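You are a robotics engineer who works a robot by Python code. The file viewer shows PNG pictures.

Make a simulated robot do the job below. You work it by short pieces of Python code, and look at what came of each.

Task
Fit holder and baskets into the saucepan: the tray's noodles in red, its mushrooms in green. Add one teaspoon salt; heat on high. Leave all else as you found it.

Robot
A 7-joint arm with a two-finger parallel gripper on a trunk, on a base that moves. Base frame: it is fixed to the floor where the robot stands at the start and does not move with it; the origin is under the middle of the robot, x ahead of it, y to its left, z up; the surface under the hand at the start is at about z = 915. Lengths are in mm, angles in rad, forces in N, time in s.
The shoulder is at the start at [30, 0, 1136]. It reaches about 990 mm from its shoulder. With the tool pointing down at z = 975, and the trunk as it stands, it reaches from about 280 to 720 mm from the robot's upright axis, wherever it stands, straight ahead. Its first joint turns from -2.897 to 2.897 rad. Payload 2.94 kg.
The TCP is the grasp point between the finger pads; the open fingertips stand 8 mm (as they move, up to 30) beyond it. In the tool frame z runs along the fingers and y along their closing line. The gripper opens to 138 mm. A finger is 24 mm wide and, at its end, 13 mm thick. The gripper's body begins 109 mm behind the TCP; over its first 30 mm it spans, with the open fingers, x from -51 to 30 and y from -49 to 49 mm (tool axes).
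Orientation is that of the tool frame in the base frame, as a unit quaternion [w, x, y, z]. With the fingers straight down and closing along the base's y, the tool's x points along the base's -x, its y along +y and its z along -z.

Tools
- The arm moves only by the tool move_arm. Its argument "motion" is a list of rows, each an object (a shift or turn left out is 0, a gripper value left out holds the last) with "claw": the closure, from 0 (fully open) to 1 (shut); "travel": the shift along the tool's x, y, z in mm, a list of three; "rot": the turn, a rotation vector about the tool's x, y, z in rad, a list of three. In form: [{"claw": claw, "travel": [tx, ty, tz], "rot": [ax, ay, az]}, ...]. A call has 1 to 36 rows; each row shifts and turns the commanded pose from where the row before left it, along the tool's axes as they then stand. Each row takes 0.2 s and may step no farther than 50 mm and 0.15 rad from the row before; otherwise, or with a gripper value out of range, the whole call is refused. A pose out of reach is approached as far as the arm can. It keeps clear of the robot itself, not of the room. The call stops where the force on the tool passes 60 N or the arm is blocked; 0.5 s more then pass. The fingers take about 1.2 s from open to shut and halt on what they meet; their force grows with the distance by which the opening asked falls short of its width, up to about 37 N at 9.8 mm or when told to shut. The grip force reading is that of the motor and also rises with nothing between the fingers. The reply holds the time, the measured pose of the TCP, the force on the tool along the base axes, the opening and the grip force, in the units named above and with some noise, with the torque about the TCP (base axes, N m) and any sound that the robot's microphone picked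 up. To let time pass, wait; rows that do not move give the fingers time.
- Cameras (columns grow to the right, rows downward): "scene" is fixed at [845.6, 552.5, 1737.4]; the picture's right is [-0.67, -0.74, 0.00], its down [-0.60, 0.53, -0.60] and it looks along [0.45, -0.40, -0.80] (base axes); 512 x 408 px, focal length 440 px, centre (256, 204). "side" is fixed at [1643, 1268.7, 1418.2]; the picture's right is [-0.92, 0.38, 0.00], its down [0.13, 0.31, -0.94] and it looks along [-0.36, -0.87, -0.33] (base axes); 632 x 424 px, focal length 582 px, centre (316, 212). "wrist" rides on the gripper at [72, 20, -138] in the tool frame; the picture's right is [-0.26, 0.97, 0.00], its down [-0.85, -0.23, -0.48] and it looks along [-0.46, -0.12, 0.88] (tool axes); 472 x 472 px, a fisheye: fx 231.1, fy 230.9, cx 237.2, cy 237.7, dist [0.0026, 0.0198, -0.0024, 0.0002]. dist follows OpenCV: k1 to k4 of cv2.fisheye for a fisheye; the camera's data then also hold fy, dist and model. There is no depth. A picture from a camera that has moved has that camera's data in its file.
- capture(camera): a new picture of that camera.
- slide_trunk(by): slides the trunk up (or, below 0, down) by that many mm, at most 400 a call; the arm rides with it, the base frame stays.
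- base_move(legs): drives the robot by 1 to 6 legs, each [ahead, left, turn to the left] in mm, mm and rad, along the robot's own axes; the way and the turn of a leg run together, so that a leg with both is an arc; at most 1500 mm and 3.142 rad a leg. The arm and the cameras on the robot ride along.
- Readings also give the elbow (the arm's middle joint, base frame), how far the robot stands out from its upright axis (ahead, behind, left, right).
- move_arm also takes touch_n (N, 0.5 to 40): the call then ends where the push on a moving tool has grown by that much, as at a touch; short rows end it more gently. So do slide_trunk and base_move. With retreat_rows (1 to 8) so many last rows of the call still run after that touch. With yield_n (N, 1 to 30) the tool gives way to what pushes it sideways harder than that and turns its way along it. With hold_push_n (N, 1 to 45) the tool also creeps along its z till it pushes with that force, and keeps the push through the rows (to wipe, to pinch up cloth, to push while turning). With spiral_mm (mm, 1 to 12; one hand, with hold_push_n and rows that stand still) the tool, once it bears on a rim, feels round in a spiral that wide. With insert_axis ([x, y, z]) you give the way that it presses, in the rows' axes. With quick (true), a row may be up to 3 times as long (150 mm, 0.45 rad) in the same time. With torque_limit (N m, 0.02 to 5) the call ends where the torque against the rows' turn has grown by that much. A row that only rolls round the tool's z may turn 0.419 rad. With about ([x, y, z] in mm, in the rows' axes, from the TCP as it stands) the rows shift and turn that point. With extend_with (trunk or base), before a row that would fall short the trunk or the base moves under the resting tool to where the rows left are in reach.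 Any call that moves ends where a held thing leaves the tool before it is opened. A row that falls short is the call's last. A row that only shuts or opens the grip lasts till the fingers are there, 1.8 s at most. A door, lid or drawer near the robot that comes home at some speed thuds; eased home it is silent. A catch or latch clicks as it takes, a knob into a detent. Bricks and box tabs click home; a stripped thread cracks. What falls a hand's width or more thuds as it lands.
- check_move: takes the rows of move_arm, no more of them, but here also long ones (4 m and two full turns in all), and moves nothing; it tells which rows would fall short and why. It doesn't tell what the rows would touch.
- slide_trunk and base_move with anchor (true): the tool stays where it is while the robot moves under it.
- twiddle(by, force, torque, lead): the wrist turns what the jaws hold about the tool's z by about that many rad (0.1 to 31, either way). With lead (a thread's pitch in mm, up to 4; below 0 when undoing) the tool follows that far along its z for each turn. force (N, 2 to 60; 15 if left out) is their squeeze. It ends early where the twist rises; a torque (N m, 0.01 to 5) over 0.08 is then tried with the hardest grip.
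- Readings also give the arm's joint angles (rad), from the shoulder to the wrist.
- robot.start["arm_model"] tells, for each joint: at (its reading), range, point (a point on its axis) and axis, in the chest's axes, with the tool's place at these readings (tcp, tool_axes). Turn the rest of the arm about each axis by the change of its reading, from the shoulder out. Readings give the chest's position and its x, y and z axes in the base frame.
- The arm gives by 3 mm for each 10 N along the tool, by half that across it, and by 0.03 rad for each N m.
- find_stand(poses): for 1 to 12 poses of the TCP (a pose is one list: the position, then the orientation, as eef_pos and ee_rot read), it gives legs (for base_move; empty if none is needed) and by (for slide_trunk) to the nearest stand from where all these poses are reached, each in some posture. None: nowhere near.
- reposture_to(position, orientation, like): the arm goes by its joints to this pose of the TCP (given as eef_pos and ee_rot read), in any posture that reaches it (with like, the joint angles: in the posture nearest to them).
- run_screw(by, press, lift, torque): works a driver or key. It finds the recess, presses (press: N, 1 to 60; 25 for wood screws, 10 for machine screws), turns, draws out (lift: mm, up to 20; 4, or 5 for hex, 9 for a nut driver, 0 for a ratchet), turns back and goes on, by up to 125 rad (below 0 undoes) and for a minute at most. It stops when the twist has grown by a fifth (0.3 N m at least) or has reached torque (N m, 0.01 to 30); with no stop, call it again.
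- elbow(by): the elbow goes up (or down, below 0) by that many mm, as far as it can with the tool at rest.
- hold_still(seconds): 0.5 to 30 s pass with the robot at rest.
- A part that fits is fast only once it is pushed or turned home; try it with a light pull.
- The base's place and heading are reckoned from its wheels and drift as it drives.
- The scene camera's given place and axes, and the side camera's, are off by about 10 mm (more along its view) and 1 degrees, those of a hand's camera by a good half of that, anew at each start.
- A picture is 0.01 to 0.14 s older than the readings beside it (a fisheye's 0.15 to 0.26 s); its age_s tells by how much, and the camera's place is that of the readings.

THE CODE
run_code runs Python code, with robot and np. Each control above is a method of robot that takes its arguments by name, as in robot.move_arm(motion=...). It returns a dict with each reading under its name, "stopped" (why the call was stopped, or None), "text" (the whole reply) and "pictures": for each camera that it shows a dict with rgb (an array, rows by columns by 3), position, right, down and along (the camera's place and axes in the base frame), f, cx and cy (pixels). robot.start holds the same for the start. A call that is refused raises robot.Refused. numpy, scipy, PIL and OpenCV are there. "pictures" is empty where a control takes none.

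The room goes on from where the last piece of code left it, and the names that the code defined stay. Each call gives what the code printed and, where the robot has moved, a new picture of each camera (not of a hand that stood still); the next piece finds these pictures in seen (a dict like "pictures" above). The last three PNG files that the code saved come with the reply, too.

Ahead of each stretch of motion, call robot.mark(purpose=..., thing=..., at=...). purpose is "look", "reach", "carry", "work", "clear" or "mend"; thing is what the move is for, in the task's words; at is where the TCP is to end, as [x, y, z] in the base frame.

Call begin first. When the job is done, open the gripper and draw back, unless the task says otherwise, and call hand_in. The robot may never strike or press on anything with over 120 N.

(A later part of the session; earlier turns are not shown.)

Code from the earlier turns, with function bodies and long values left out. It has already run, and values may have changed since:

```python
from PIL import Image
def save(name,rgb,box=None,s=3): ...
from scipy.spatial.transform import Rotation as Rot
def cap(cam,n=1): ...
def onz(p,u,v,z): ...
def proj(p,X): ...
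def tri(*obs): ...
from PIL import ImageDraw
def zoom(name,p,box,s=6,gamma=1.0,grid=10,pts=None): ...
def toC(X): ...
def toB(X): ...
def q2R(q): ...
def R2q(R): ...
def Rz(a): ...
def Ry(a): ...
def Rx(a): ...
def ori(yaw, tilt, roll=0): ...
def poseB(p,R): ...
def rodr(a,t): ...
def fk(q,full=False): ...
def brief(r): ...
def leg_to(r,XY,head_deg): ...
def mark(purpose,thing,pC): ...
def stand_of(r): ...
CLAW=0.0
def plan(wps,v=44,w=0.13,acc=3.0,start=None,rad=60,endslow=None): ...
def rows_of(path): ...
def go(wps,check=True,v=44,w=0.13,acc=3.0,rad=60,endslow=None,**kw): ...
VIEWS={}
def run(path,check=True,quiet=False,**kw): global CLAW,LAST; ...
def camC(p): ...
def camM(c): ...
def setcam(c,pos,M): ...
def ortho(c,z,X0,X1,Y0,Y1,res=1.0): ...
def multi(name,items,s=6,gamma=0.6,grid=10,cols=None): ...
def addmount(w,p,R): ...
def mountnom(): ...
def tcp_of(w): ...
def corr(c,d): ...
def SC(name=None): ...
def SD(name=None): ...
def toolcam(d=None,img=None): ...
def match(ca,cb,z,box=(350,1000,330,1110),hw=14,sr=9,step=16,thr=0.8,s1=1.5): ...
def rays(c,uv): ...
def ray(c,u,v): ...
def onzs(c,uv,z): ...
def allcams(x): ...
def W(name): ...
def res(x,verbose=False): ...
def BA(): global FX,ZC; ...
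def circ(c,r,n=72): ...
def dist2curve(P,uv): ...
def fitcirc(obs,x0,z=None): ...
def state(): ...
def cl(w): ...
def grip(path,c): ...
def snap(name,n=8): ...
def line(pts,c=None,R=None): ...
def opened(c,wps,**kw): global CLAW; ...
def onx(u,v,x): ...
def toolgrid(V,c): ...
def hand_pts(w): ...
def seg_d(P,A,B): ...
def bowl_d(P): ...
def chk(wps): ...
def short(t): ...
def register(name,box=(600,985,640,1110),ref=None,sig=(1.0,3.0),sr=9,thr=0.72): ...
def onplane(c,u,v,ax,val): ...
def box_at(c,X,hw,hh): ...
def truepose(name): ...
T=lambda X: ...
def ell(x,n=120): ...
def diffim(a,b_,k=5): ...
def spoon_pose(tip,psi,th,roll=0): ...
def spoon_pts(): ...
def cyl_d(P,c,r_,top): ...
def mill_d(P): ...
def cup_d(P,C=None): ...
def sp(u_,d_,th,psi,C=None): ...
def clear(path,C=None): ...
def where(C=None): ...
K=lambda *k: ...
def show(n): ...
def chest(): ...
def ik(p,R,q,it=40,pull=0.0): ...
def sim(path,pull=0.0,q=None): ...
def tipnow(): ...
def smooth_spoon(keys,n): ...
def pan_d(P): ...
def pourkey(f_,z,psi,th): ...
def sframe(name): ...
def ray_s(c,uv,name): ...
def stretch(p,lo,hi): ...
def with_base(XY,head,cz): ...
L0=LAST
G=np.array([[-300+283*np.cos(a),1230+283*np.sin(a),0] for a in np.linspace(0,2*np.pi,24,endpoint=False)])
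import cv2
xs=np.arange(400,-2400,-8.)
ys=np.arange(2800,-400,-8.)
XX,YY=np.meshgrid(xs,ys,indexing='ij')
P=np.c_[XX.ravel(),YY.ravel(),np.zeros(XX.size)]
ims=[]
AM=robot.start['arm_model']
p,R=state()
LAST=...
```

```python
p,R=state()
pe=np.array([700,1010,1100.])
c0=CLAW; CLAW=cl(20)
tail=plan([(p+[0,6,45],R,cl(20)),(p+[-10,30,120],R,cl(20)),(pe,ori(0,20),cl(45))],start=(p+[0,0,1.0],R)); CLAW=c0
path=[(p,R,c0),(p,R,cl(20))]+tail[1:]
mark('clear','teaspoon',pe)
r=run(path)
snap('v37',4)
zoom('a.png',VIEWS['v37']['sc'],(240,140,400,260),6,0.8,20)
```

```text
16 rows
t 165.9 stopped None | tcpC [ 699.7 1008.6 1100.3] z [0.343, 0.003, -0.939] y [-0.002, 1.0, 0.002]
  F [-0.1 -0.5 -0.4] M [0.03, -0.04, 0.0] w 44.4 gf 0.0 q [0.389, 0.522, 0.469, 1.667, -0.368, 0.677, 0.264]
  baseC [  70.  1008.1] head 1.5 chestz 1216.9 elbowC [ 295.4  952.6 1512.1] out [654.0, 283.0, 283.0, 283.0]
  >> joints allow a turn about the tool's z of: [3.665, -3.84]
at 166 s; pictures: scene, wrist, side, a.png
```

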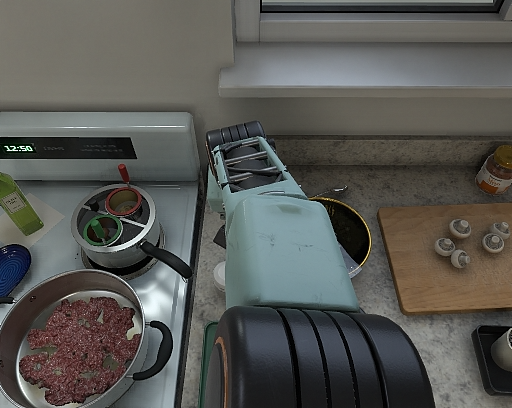

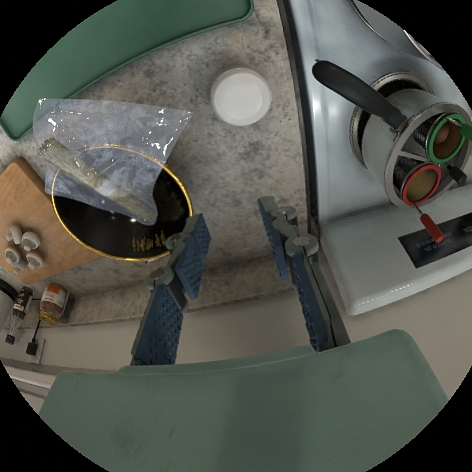

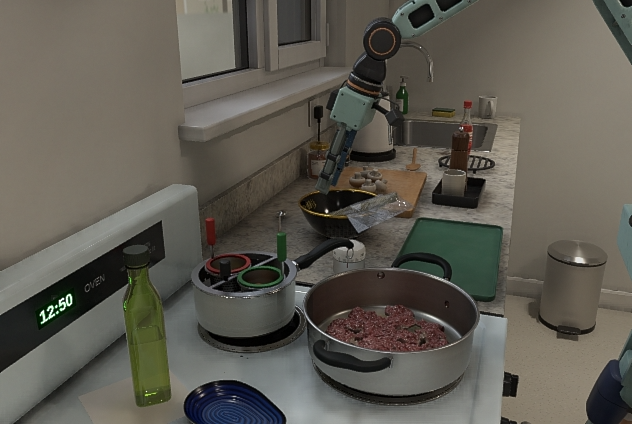

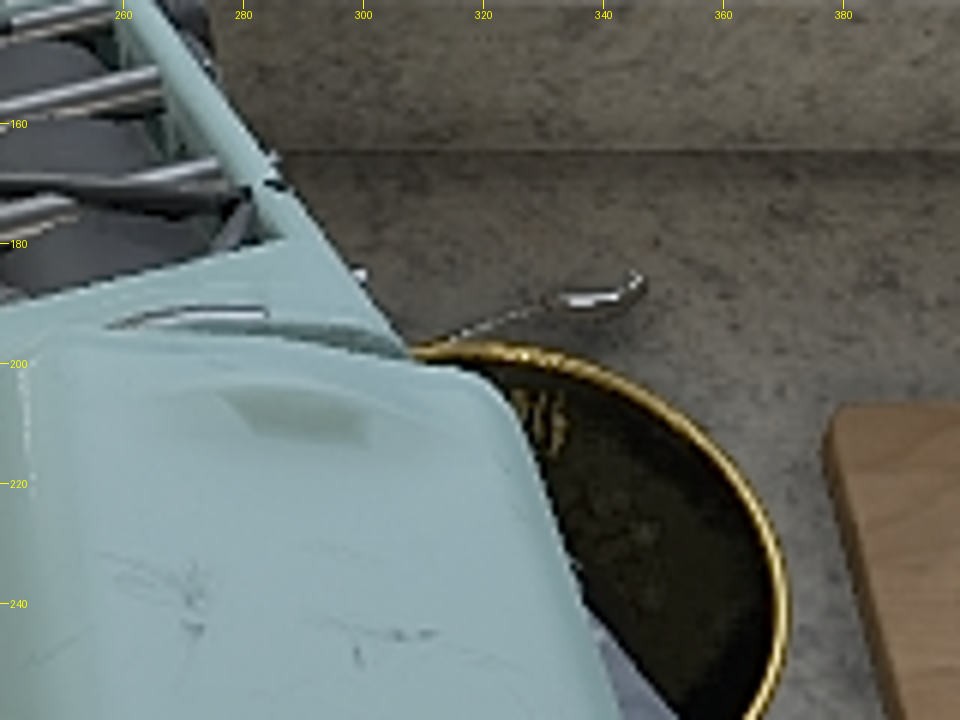

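```python
mark('reach','stove knob',[330,1221,1100])
r=robot.base_move(legs=[leg_to(LAST,(-300,1220),1.5)]); LAST=r; brief(r)
snap('v38',8)
zoom('a.png',VIEWS['v38']['w'],(100,20,400,260),4,0.7,20)
```

```text
t 168.8 stopped None | tcpC [ 327.3 1220.8 1101.2] z [0.341, 0.007, -0.94] y [-0.007, 1.0, 0.005]
  F [-0.1 -0.5 -0.6] M [-0.01, 0.01, -0.02] w 44.4 gf 0.1 q [0.389, 0.525, 0.469, 1.663, -0.368, 0.679, 0.264]
  baseC [-304.4 1217.1] head 2.1 chestz 1214.9 elbowC [ -73.9 1163.3 1513.5] out [654.0, 283.0, 283.0, 283.0]
at 169 s; pictures: scene, wrist, side, a.png
```

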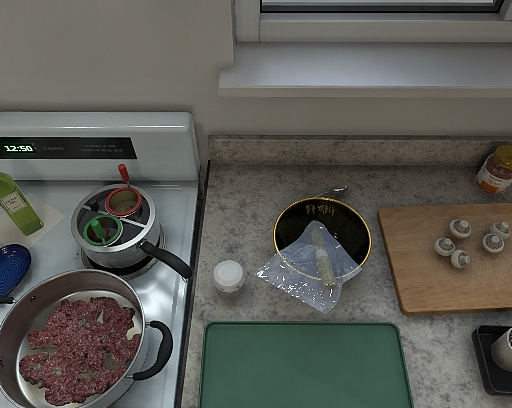

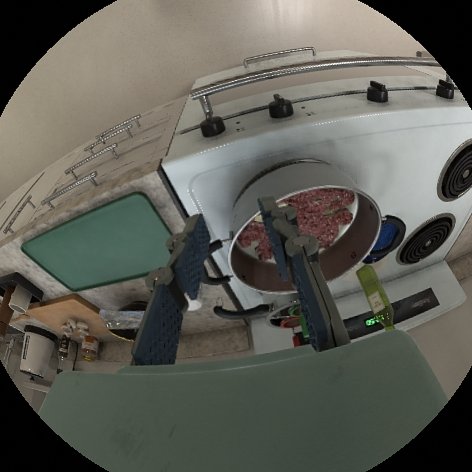

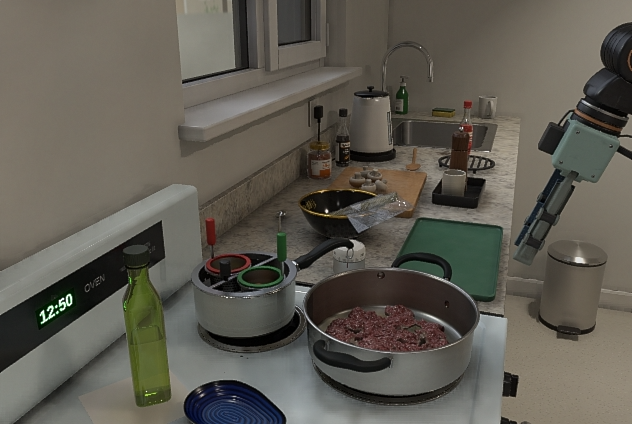

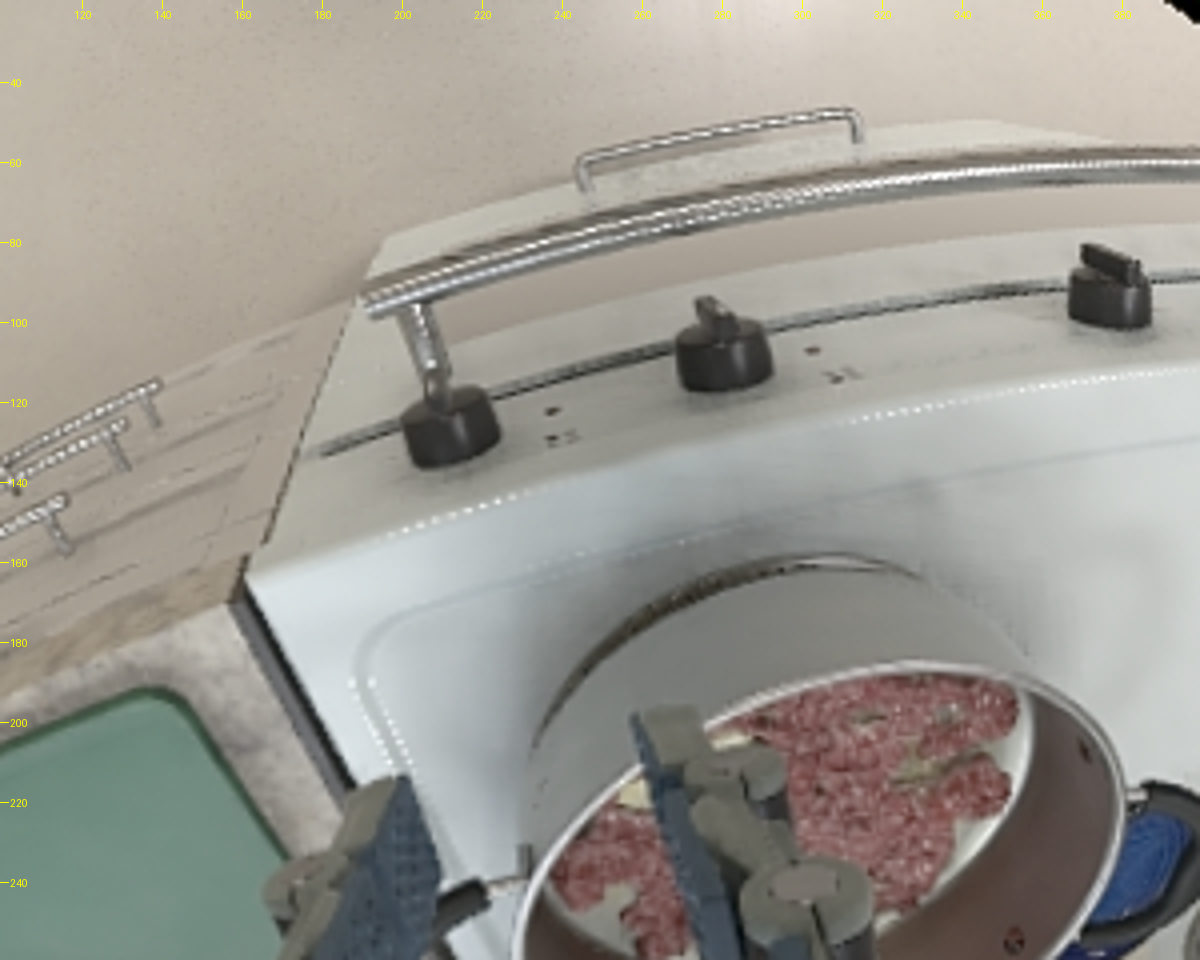

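```python
snap('v38',24)
def panel(name,c,X=350,Yr=(1380,1150),Zr=(910,780),s=5,gamma=1.0,stretch=None):
    ys=np.arange(Yr[0],Yr[1],-1/s); zs=np.arange(Zr[0],Zr[1],-1/s)
    ZZ,YY=np.meshgrid(zs,ys,indexing='ij'); P_=np.c_[np.full(ZZ.size,X),YY.ravel(),ZZ.ravel()]
    uv=proj(c,P_).astype(np.float32).reshape(ZZ.shape+(2,))
    im=cv2.remap(np.asarray(c['rgb']).astype(np.float32),uv[...,0],uv[...,1],cv2.INTER_CUBIC)
    if stretch: im=(im-stretch[0])*255/(stretch[1]-stretch[0])
    im=Image.fromarray((255*(np.clip(im,0,255)/255)**gamma).astype(np.uint8)); d=ImageDraw.Draw(im)
    for y in range(int(Yr[1]//10+1)*10,int(Yr[0]),10):
        x=(Yr[0]-y)*s; d.line([(x,0),(x,6)],fill=(255,0,0)); d.text((x-12,7),str(y),fill=(255,0,0))
    for z in range(int(Zr[1]//10+1)*10,int(Zr[0]),10):
        y=(Zr[0]-z)*s; d.line([(0,y),(6,y)],fill=(255,0,0)); d.text((8,y-5),str(z),fill=(255,0,0))
    im.save(name)
panel('a.png',W('v38'),Yr=(1410,1140),stretch=(60,190))
```

```text
at 169 s; pictures: a.png
```

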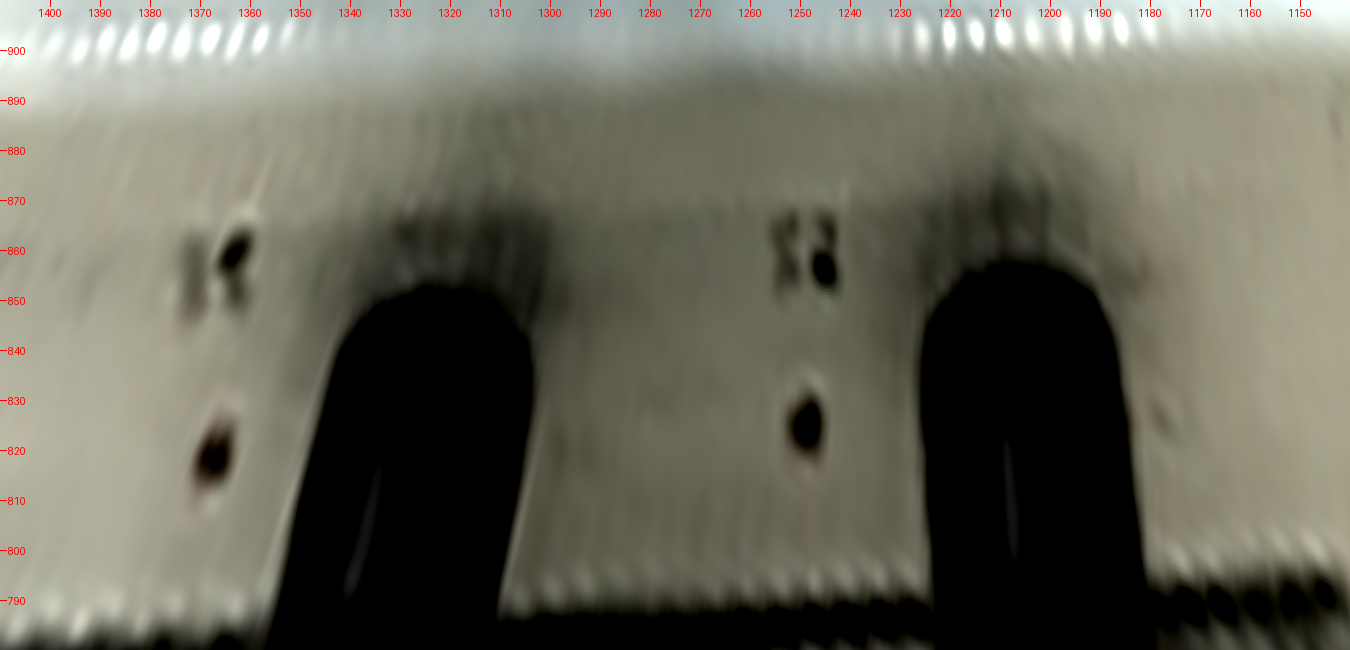

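```python
path=plan([(np.array([275,1275,985.]),ori(0,55),cl(45)),(np.array([265,1320,860.]),ori(0,90),cl(45))])
Q=sim(path); print(np.round(Q[::2],2))
mark('reach','stove knob',[300,1320,838])
r=run(path)
snap('v39',24)
panel('a.png',W('v39'),Yr=(1400,1260),Zr=(900,780),s=8,stretch=(0,190))
panel('b.png',W('v39'),Yr=(1560,1140),Zr=(900,780),s=3.5)
```

```text
[[ 0.4  0.5  0.5  1.7 -0.4  0.7  0.3]
 [ 0.3  0.5  0.4  1.9 -0.5  0.4  0.4]
 [-0.5  0.5 -0.5  2.2 -0.5 -0.2  0.7]
 [-0.8  0.8 -0.7  2.3 -0.1 -0.8  0.6]
 [-0.8  1.1 -0.6  2.3  0.3 -1.2  0.6]
 [-0.8  1.5 -0.4  2.1  0.7 -1.5  0.6]
 [-0.8  1.6 -0.4  1.9  0.8 -1.6  0.6]]
12 rows
t 171.8 stopped None | tcpC [ 263.7 1319.7  861.4] z [1.0, -0.004, 0.0] y [0.004, 1.0, 0.0]
  F [-0.  -0.7 -0.6] M [-0.04, 0.0, -0.04] w 44.4 gf 0.0 q [-0.777, 1.59, -0.346, 1.948, 0.761, -1.604, 0.518]
  baseC [-304.7 1217.3] head 2.1 chestz 1215.1 elbowC [ -17.4 1476.3 1175.9] out [604.0, 283.0, 320.0, 283.0]
  >> joints allow a turn about the tool's z of: [4.014, -3.491]
at 172 s; pictures: scene, wrist, side, a.png, b.png
```

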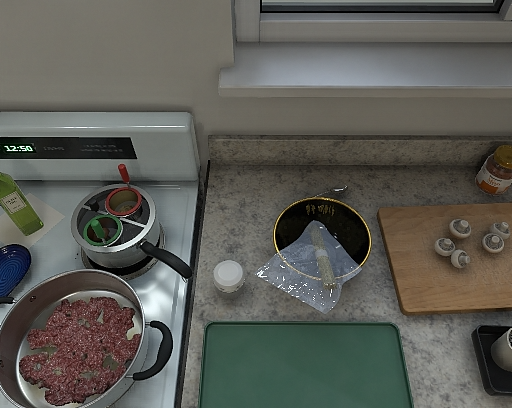

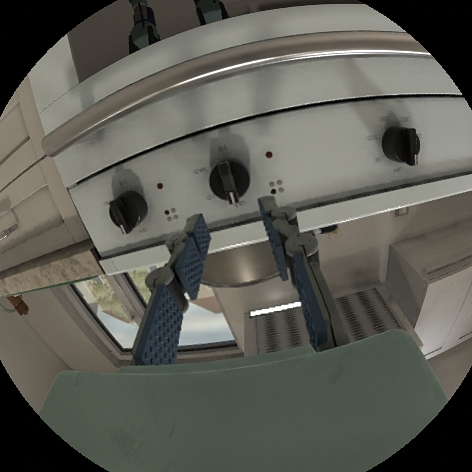

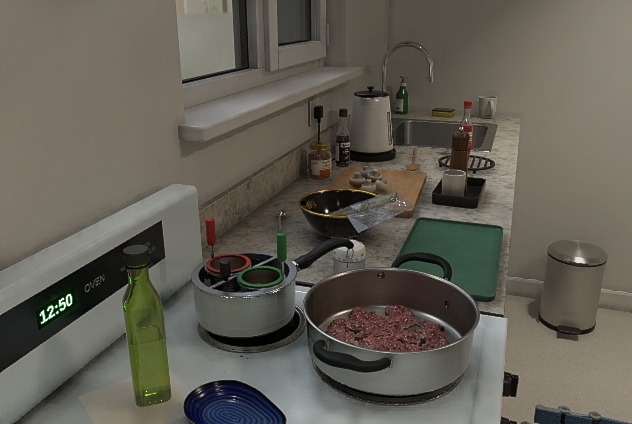

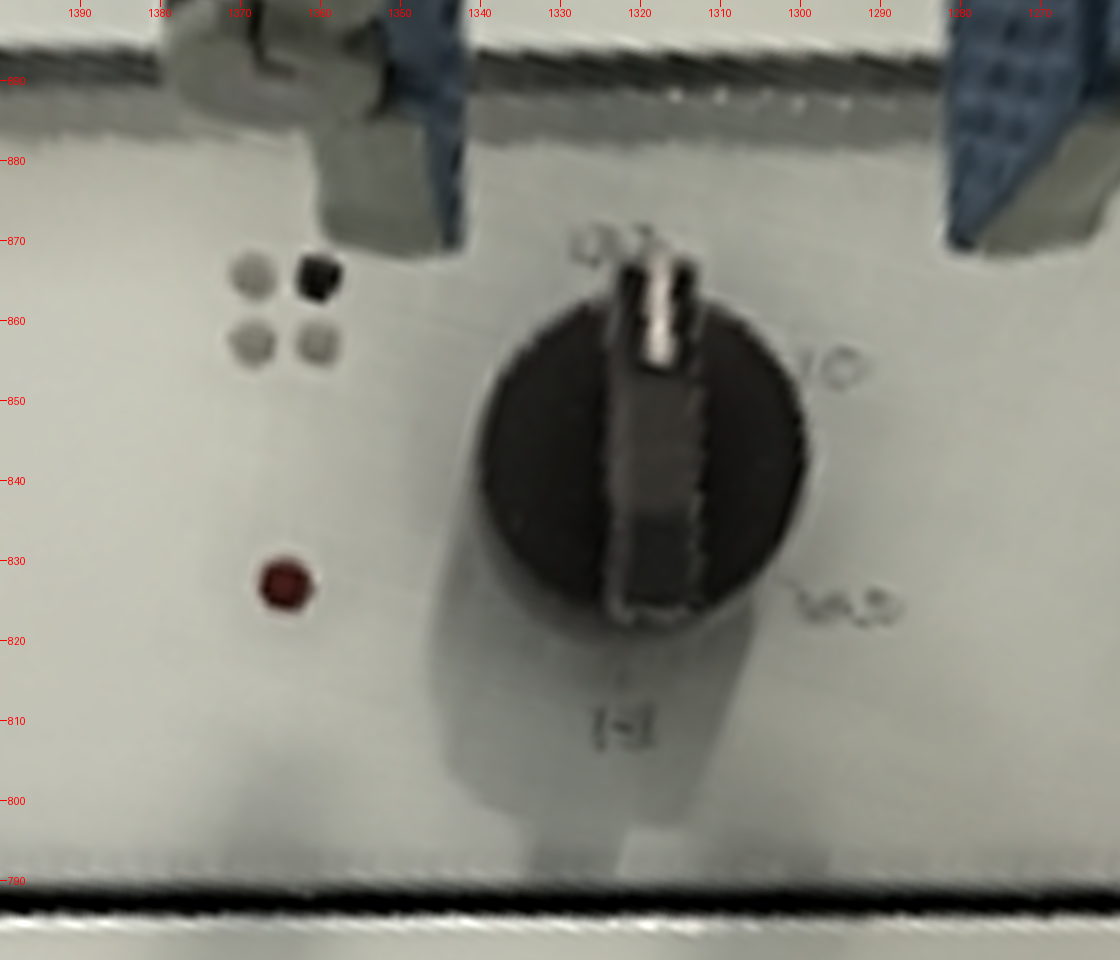

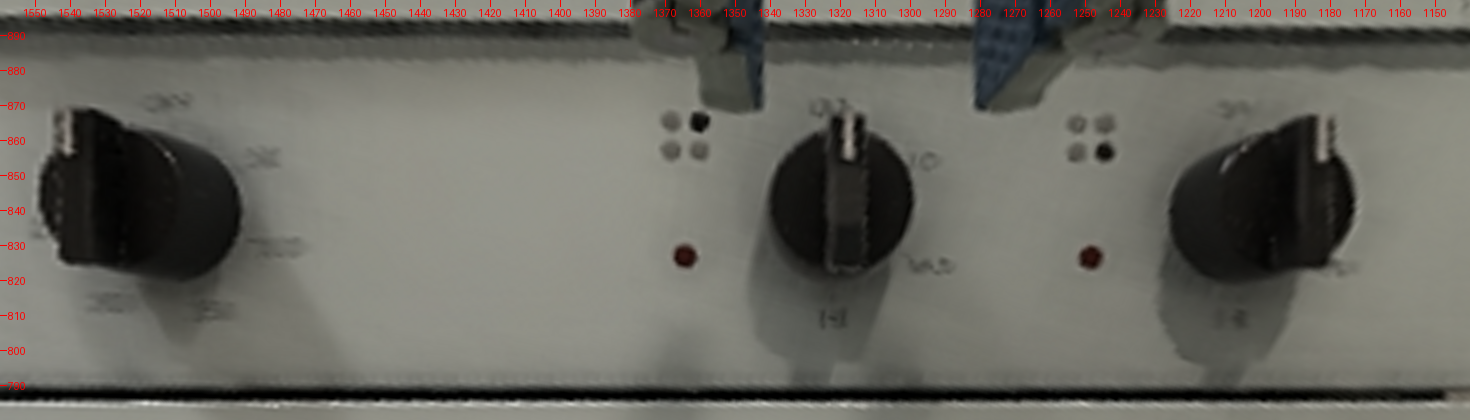

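```python
a,b=W('v38'),W('v39')
def uv(c,Y,Z): return (c,*proj(c,[350,Y,Z])[0])
print('lamp2',tri(uv(a,1367.2,818.5),uv(b,1364.3,827)))
print('lamp1',tri(uv(a,1248.8,825),uv(b,1248.4,826.5)))
print('dot2',tri(uv(a,1363.1,859.5),uv(b,1360.2,865.4)))
print('dot1',tri(uv(a,1245.3,856.3),uv(b,1244.4,856.6)))
multi('a.png',[(a,(258,85,312,125)),(b,(200,140,290,215))],11,0.55,5)
```

```text
lamp2 (array([ 347.2, 1364.3,  826.6]), [0.3, 0.3])
lamp1 (array([ 349.5, 1248.7,  826.4]), [0.1, 0.1])
dot2 (array([ 347.9, 1360.6,  864.9]), [0.6, 0.6])
dot1 (array([ 349.7, 1244.9,  856.5]), [0.4, 0.4])
at 172 s; pictures: a.png
```

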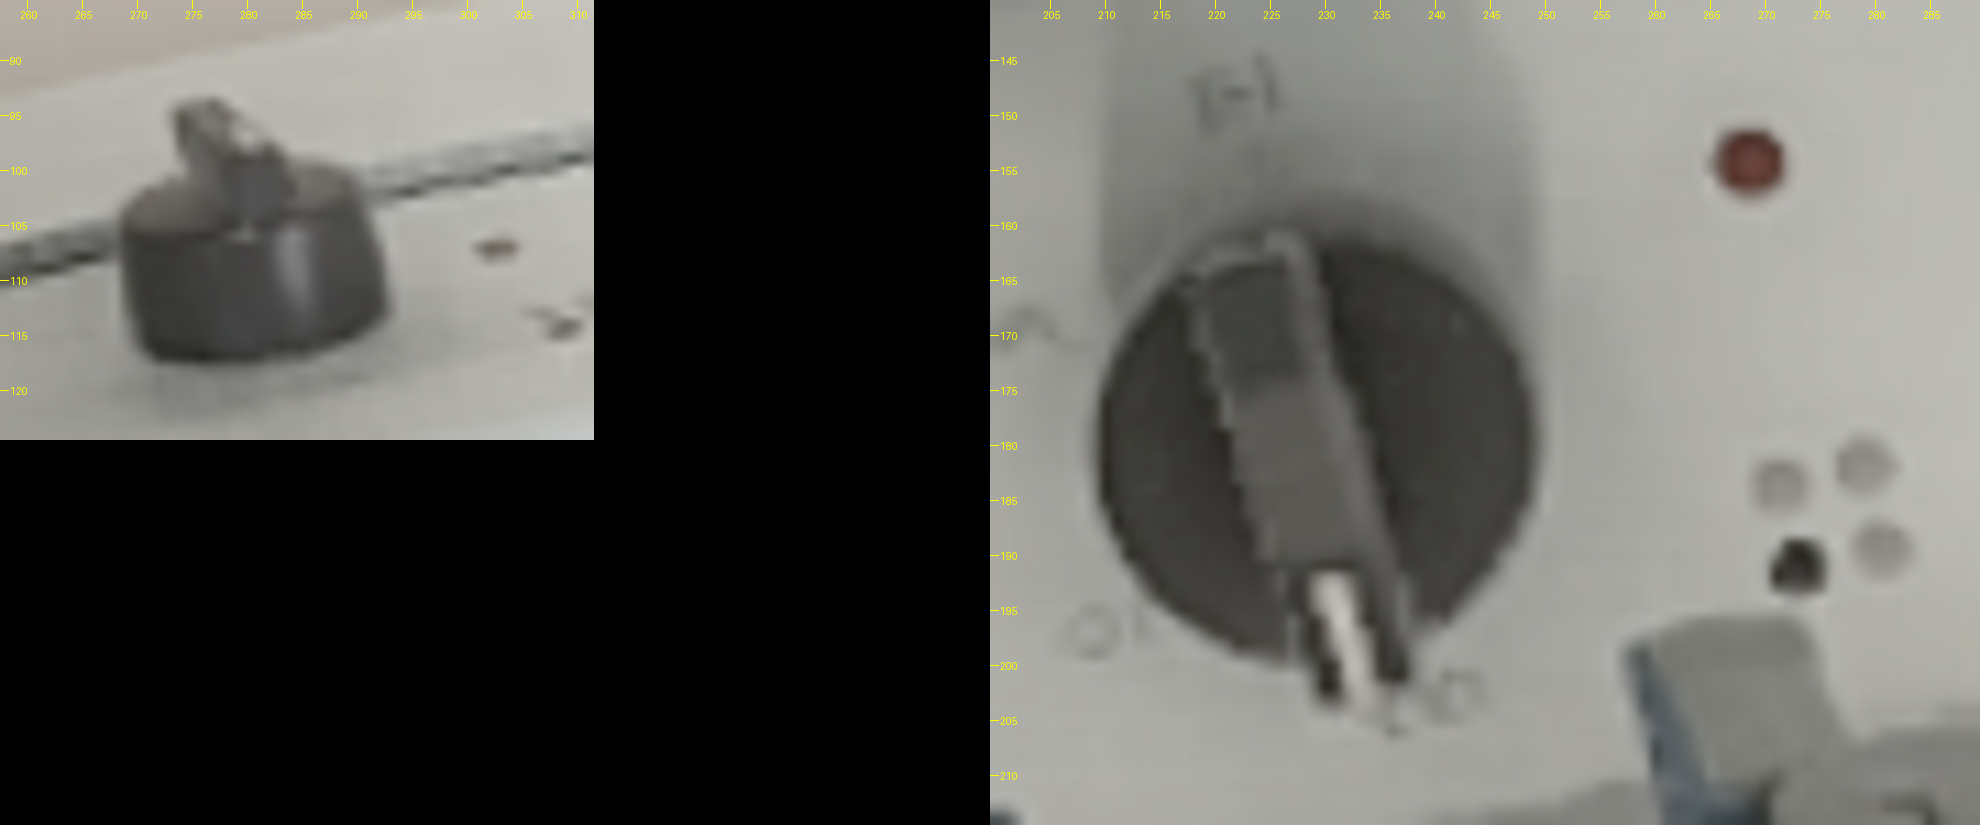

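```python
print('pointer tip',tri((a,280.3,98.0),(b,233.3,203.0)))
print('blade root top',tri((a,281,105.0),(b,233.5,199.5)))
def knob_pts(Xp,Y,Z,r_,h1,h2,wb,ang=0,yaw=1.0):
    t=np.linspace(0,2*np.pi,28,endpoint=False); L=[]
    for h in (0,h1): L+= [[-h,r_*np.cos(x),r_*np.sin(x)] for x in t]
    for z in np.linspace(-r_,r_,7):
        for s in (-1,1): L.append(Rot.from_rotvec([np.radians(ang),0,0]).apply([-h2,s*wb/2,z]))
    return np.array(L)@Rz(yaw).T+[Xp,Y,Z]
K=knob_pts(348.3,1322,838.7,18.2,22,33,9.5)
multi('a.png',[(a,(258,85,312,125),proj(a,K)),(b,(200,140,290,215),proj(b,K))],11,0.55,5)
K1=knob_pts(350.3,1206.3,838.5,18.2,22,33,9.5)
multi('b.png',[(a,(190,105,244,145),proj(a,K1)),(b,(95,175,170,245),proj(b,K1))],11,0.55,5)
```

```text
pointer tip (array([ 315.1, 1321.2,  855.4]), [0.2, 0.2])
blade root top (array([ 326.6, 1320.7,  856. ]), [0.2, 0.2])
at 172 s; pictures: a.png, b.png
```

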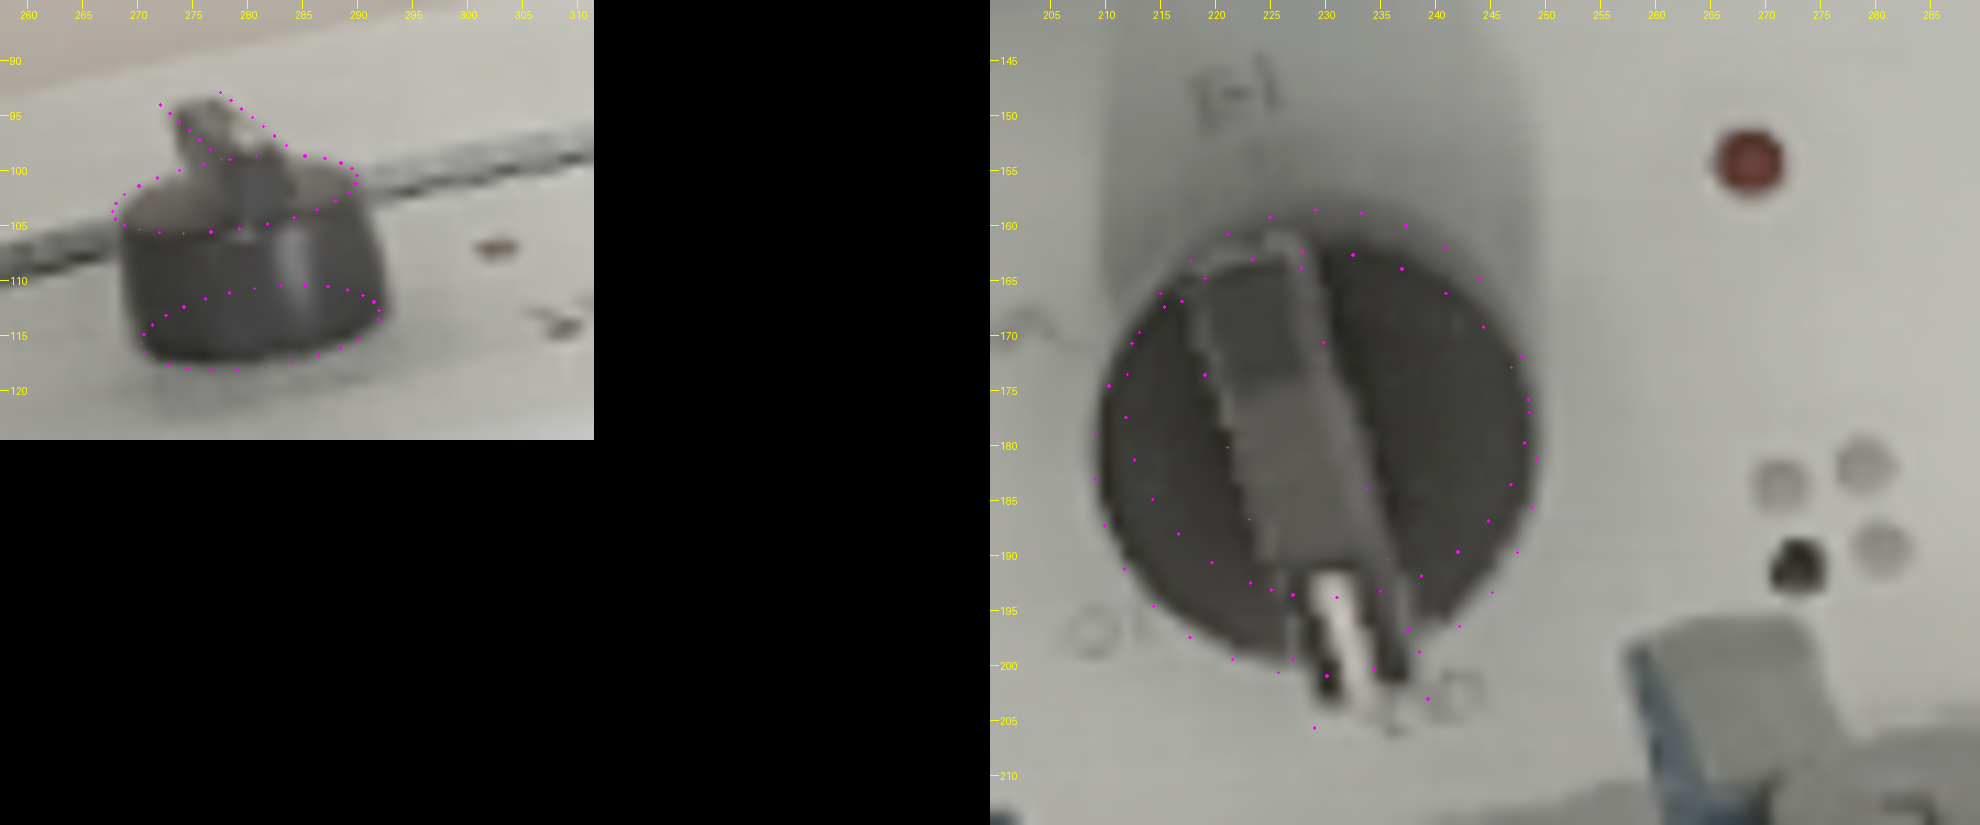

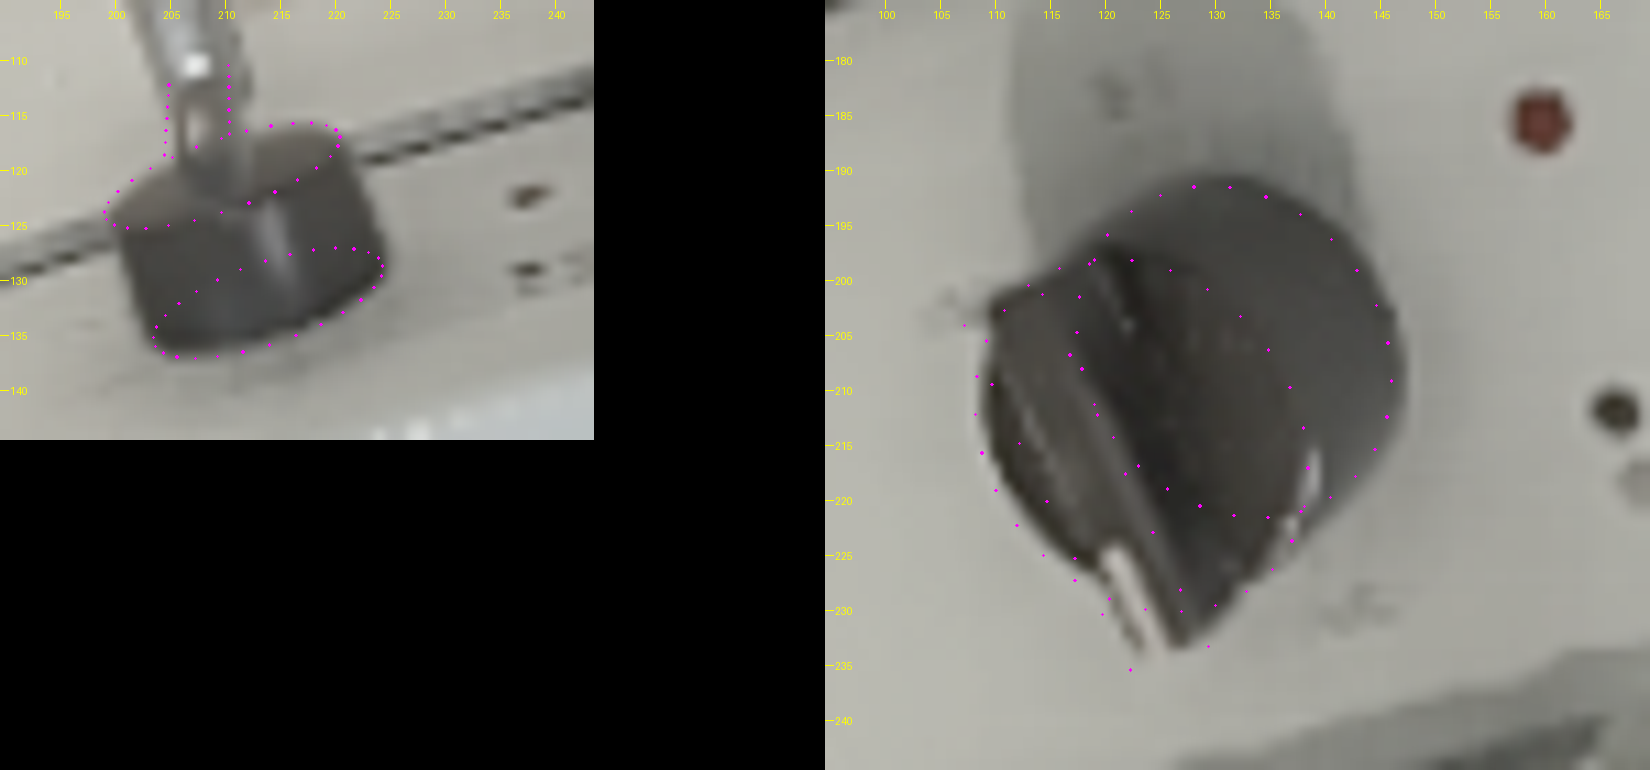

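```python
RK=ori(1.0,90); PK=np.array([348.3,1322.1,838.2])-37*RK[:,2]
path=plan([(PK-28*RK[:,2],RK,cl(54)),(PK,RK,cl(54))],v=18,acc=2,rad=15,endslow=3)
for x in path: print(np.round(x[0],1),round(138*(1-x[2])))
mark('reach','stove knob',PK)
path=path+[path[-1]]
r=run(grip(path,cl(27)))
snap('v40',6)
zoom('a.png',W('v40'),(170,130,310,270),7,0.7,10)
```

```text
[ 263.7 1319.6  861. ] 45
[ 269.1 1320.   854.7] 47
[ 280.4 1320.7  843.2] 52
[ 294.8 1321.2  838.3] 54
[ 305.8 1321.4  838.2] 54
[ 311.3 1321.5  838.2] 54
7 rows
t 173.8 stopped None | tcpC [ 312.9 1319.2  837.6] z [1.0, 0.013, 0.0] y [-0.013, 1.0, -0.001]
  F [ 0.6 -3.2  1.3] M [-0.01, 0.03, 0.04] w 38.9 gf 37.0 q [-0.721, 1.649, -0.394, 1.77, 0.703, -1.515, 0.478]
  baseC [-304.7 1217.3] head 2.1 chestz 1215.1 elbowC [  -5.4 1454.1 1155.8] out [652.0, 283.0, 301.0, 283.0]
  >> mean force: [-0.95, -1.36, -0.31]
  >> joints allow a turn about the tool's z of: [4.014, -2.618]
at 174 s; pictures: scene, wrist, side, a.png
```

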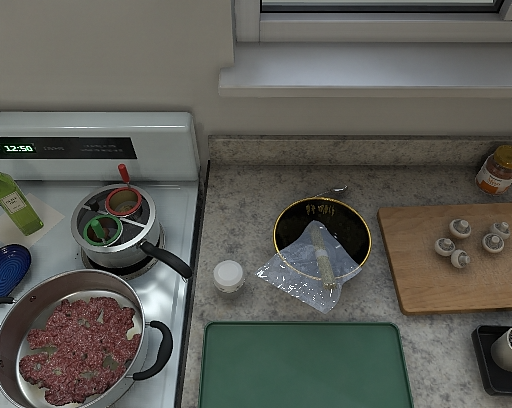

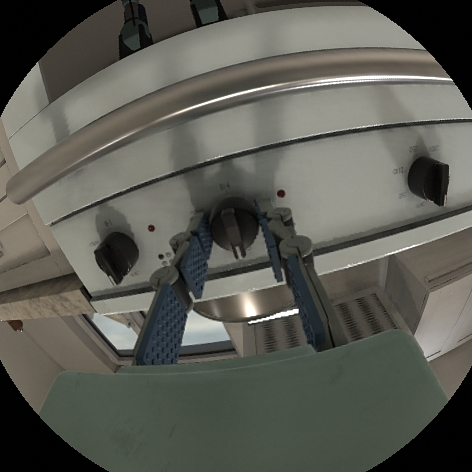

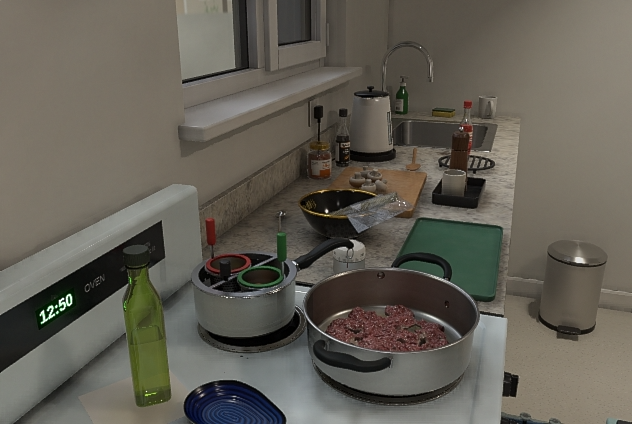

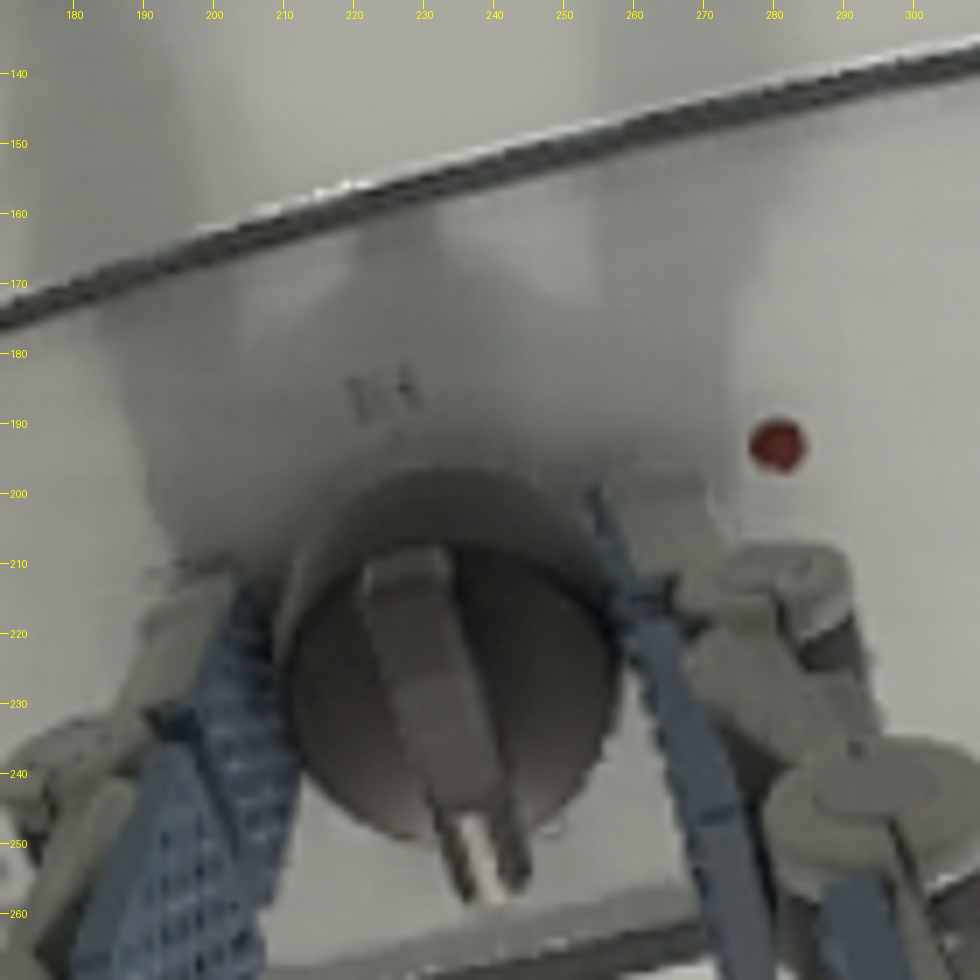

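```python
st=np.array([0.08,0.16]+[0.25]*10+[0.2,0.13,0.07]); st*=np.pi/st.sum()
rows=[dict(claw=CLAW,travel=[0,0,0],rot=[0,0,float(s)]) for s in st]
print(robot.check_move(motion=rows)['text'])
mark('work','stove knob',PK)
r=robot.move_arm(motion=rows,torque_limit=0.6); LAST=r; brief(r)
snap('v41',10)
panel('a.png',W('v41'),X=348,Yr=(1400,1230),Zr=(900,770),s=7)
```

```text
every row is in reach
t 177.3 stopped None | tcpC [ 312.8 1319.8  843.1] z [1.0, 0.018, 0.013] y [0.018, -1.0, -0.0]
  F [-1.5 -5.5  9.3] M [-0.24, -0.31, 0.16] w 38.9 gf 36.6 q [0.143, 1.621, 0.337, 1.772, -0.145, -1.787, 2.772]
  baseC [-304.7 1217.3] head 2.1 chestz 1217.9 elbowC [  82.7 1191.1 1168.9] out [652.0, 283.0, 283.0, 283.0]
  >> joints allow a turn about the tool's z of: [0.873, -6.109]
at 177 s; pictures: scene, wrist, side, a.png
```

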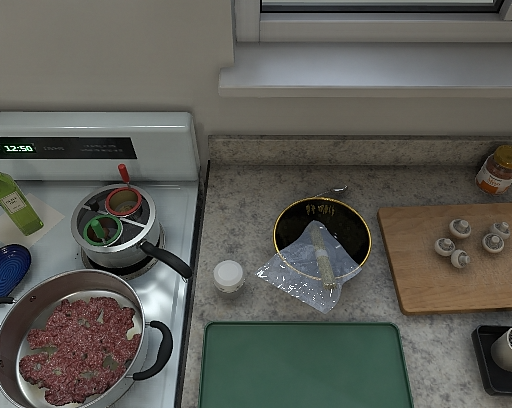

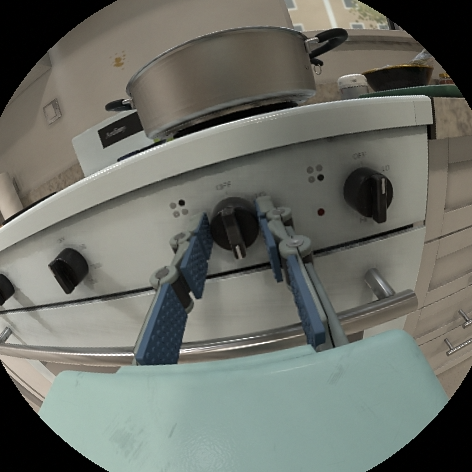

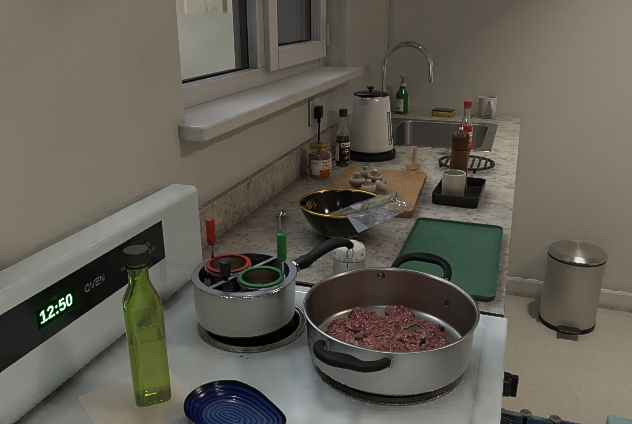

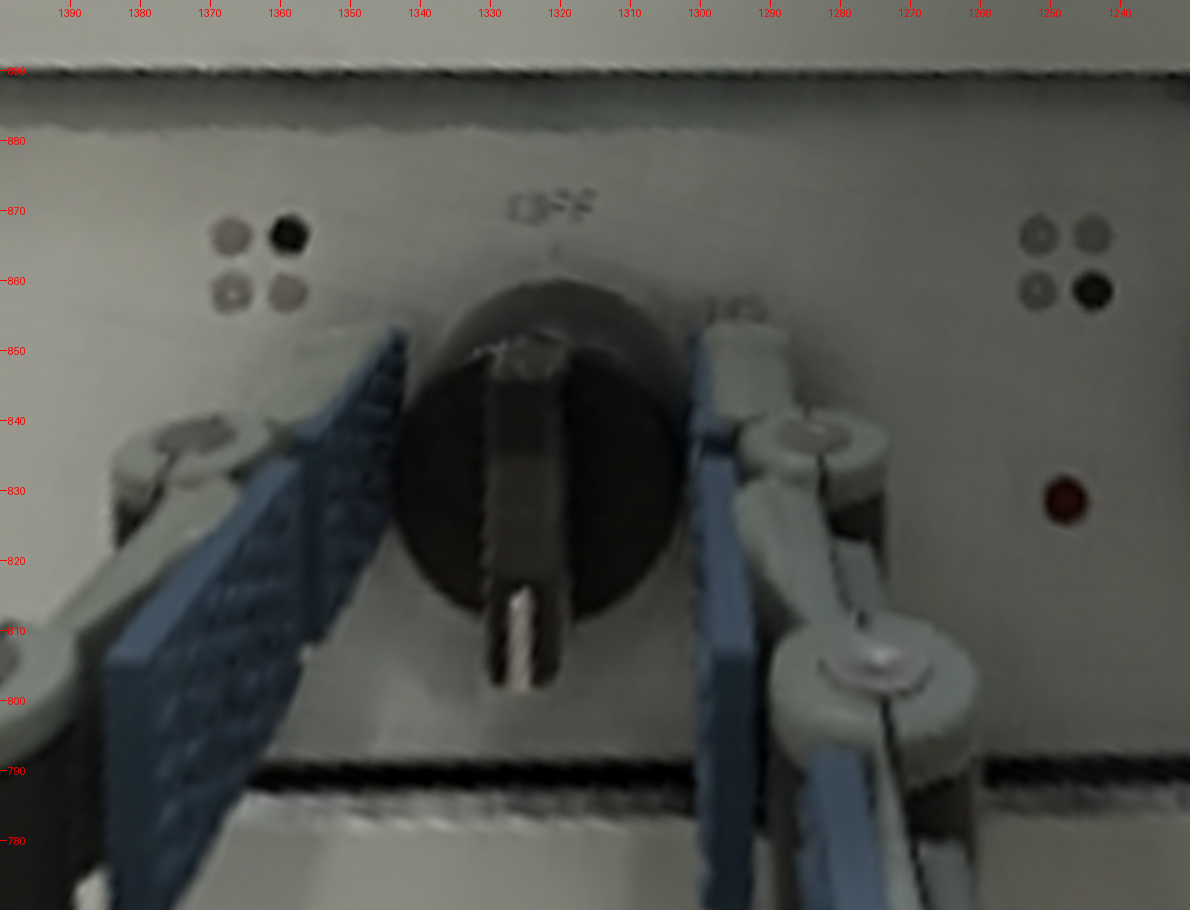

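```python
p,R=state()
pe=np.array([205,1320,870.])
path=opened(cl(58),[(p-45*R[:,2],R,cl(70)),(pe,ori(1,72,180),cl(100))],v=36)
mark('clear','stove knob',pe)
r=run(path)
snap('v42',12)
panel('a.png',W('v42'),X=348,Yr=(1400,1170),Zr=(900,770),s=6)
multi('b.png',[(SD('v42'),(180,200,500,424))],4,0.7,20)
multi('c.png',[(SC('v42'),(50,150,210,300))],6,0.7,20)
```

```text
7 rows
t 180.2 stopped None | tcpC [ 204.4 1321.2  866.6] z [0.946, 0.013, -0.324] y [0.015, -1.0, 0.003]
  F [-0.3 -0.3 -0.4] M [0.02, -0.02, 0.01] w 99.8 gf 0.1 q [0.442, 1.534, 0.579, 2.285, -0.133, -1.742, 2.436]
  baseC [-304.7 1217.3] head 2.1 chestz 1216.7 elbowC [  60.5 1096.8 1204.5] out [540.0, 283.0, 283.0, 283.0]
  >> joints allow a turn about the tool's z of: [1.222, -6.283]
at 180 s; pictures: scene, wrist, side, a.png, b.png, c.png
```

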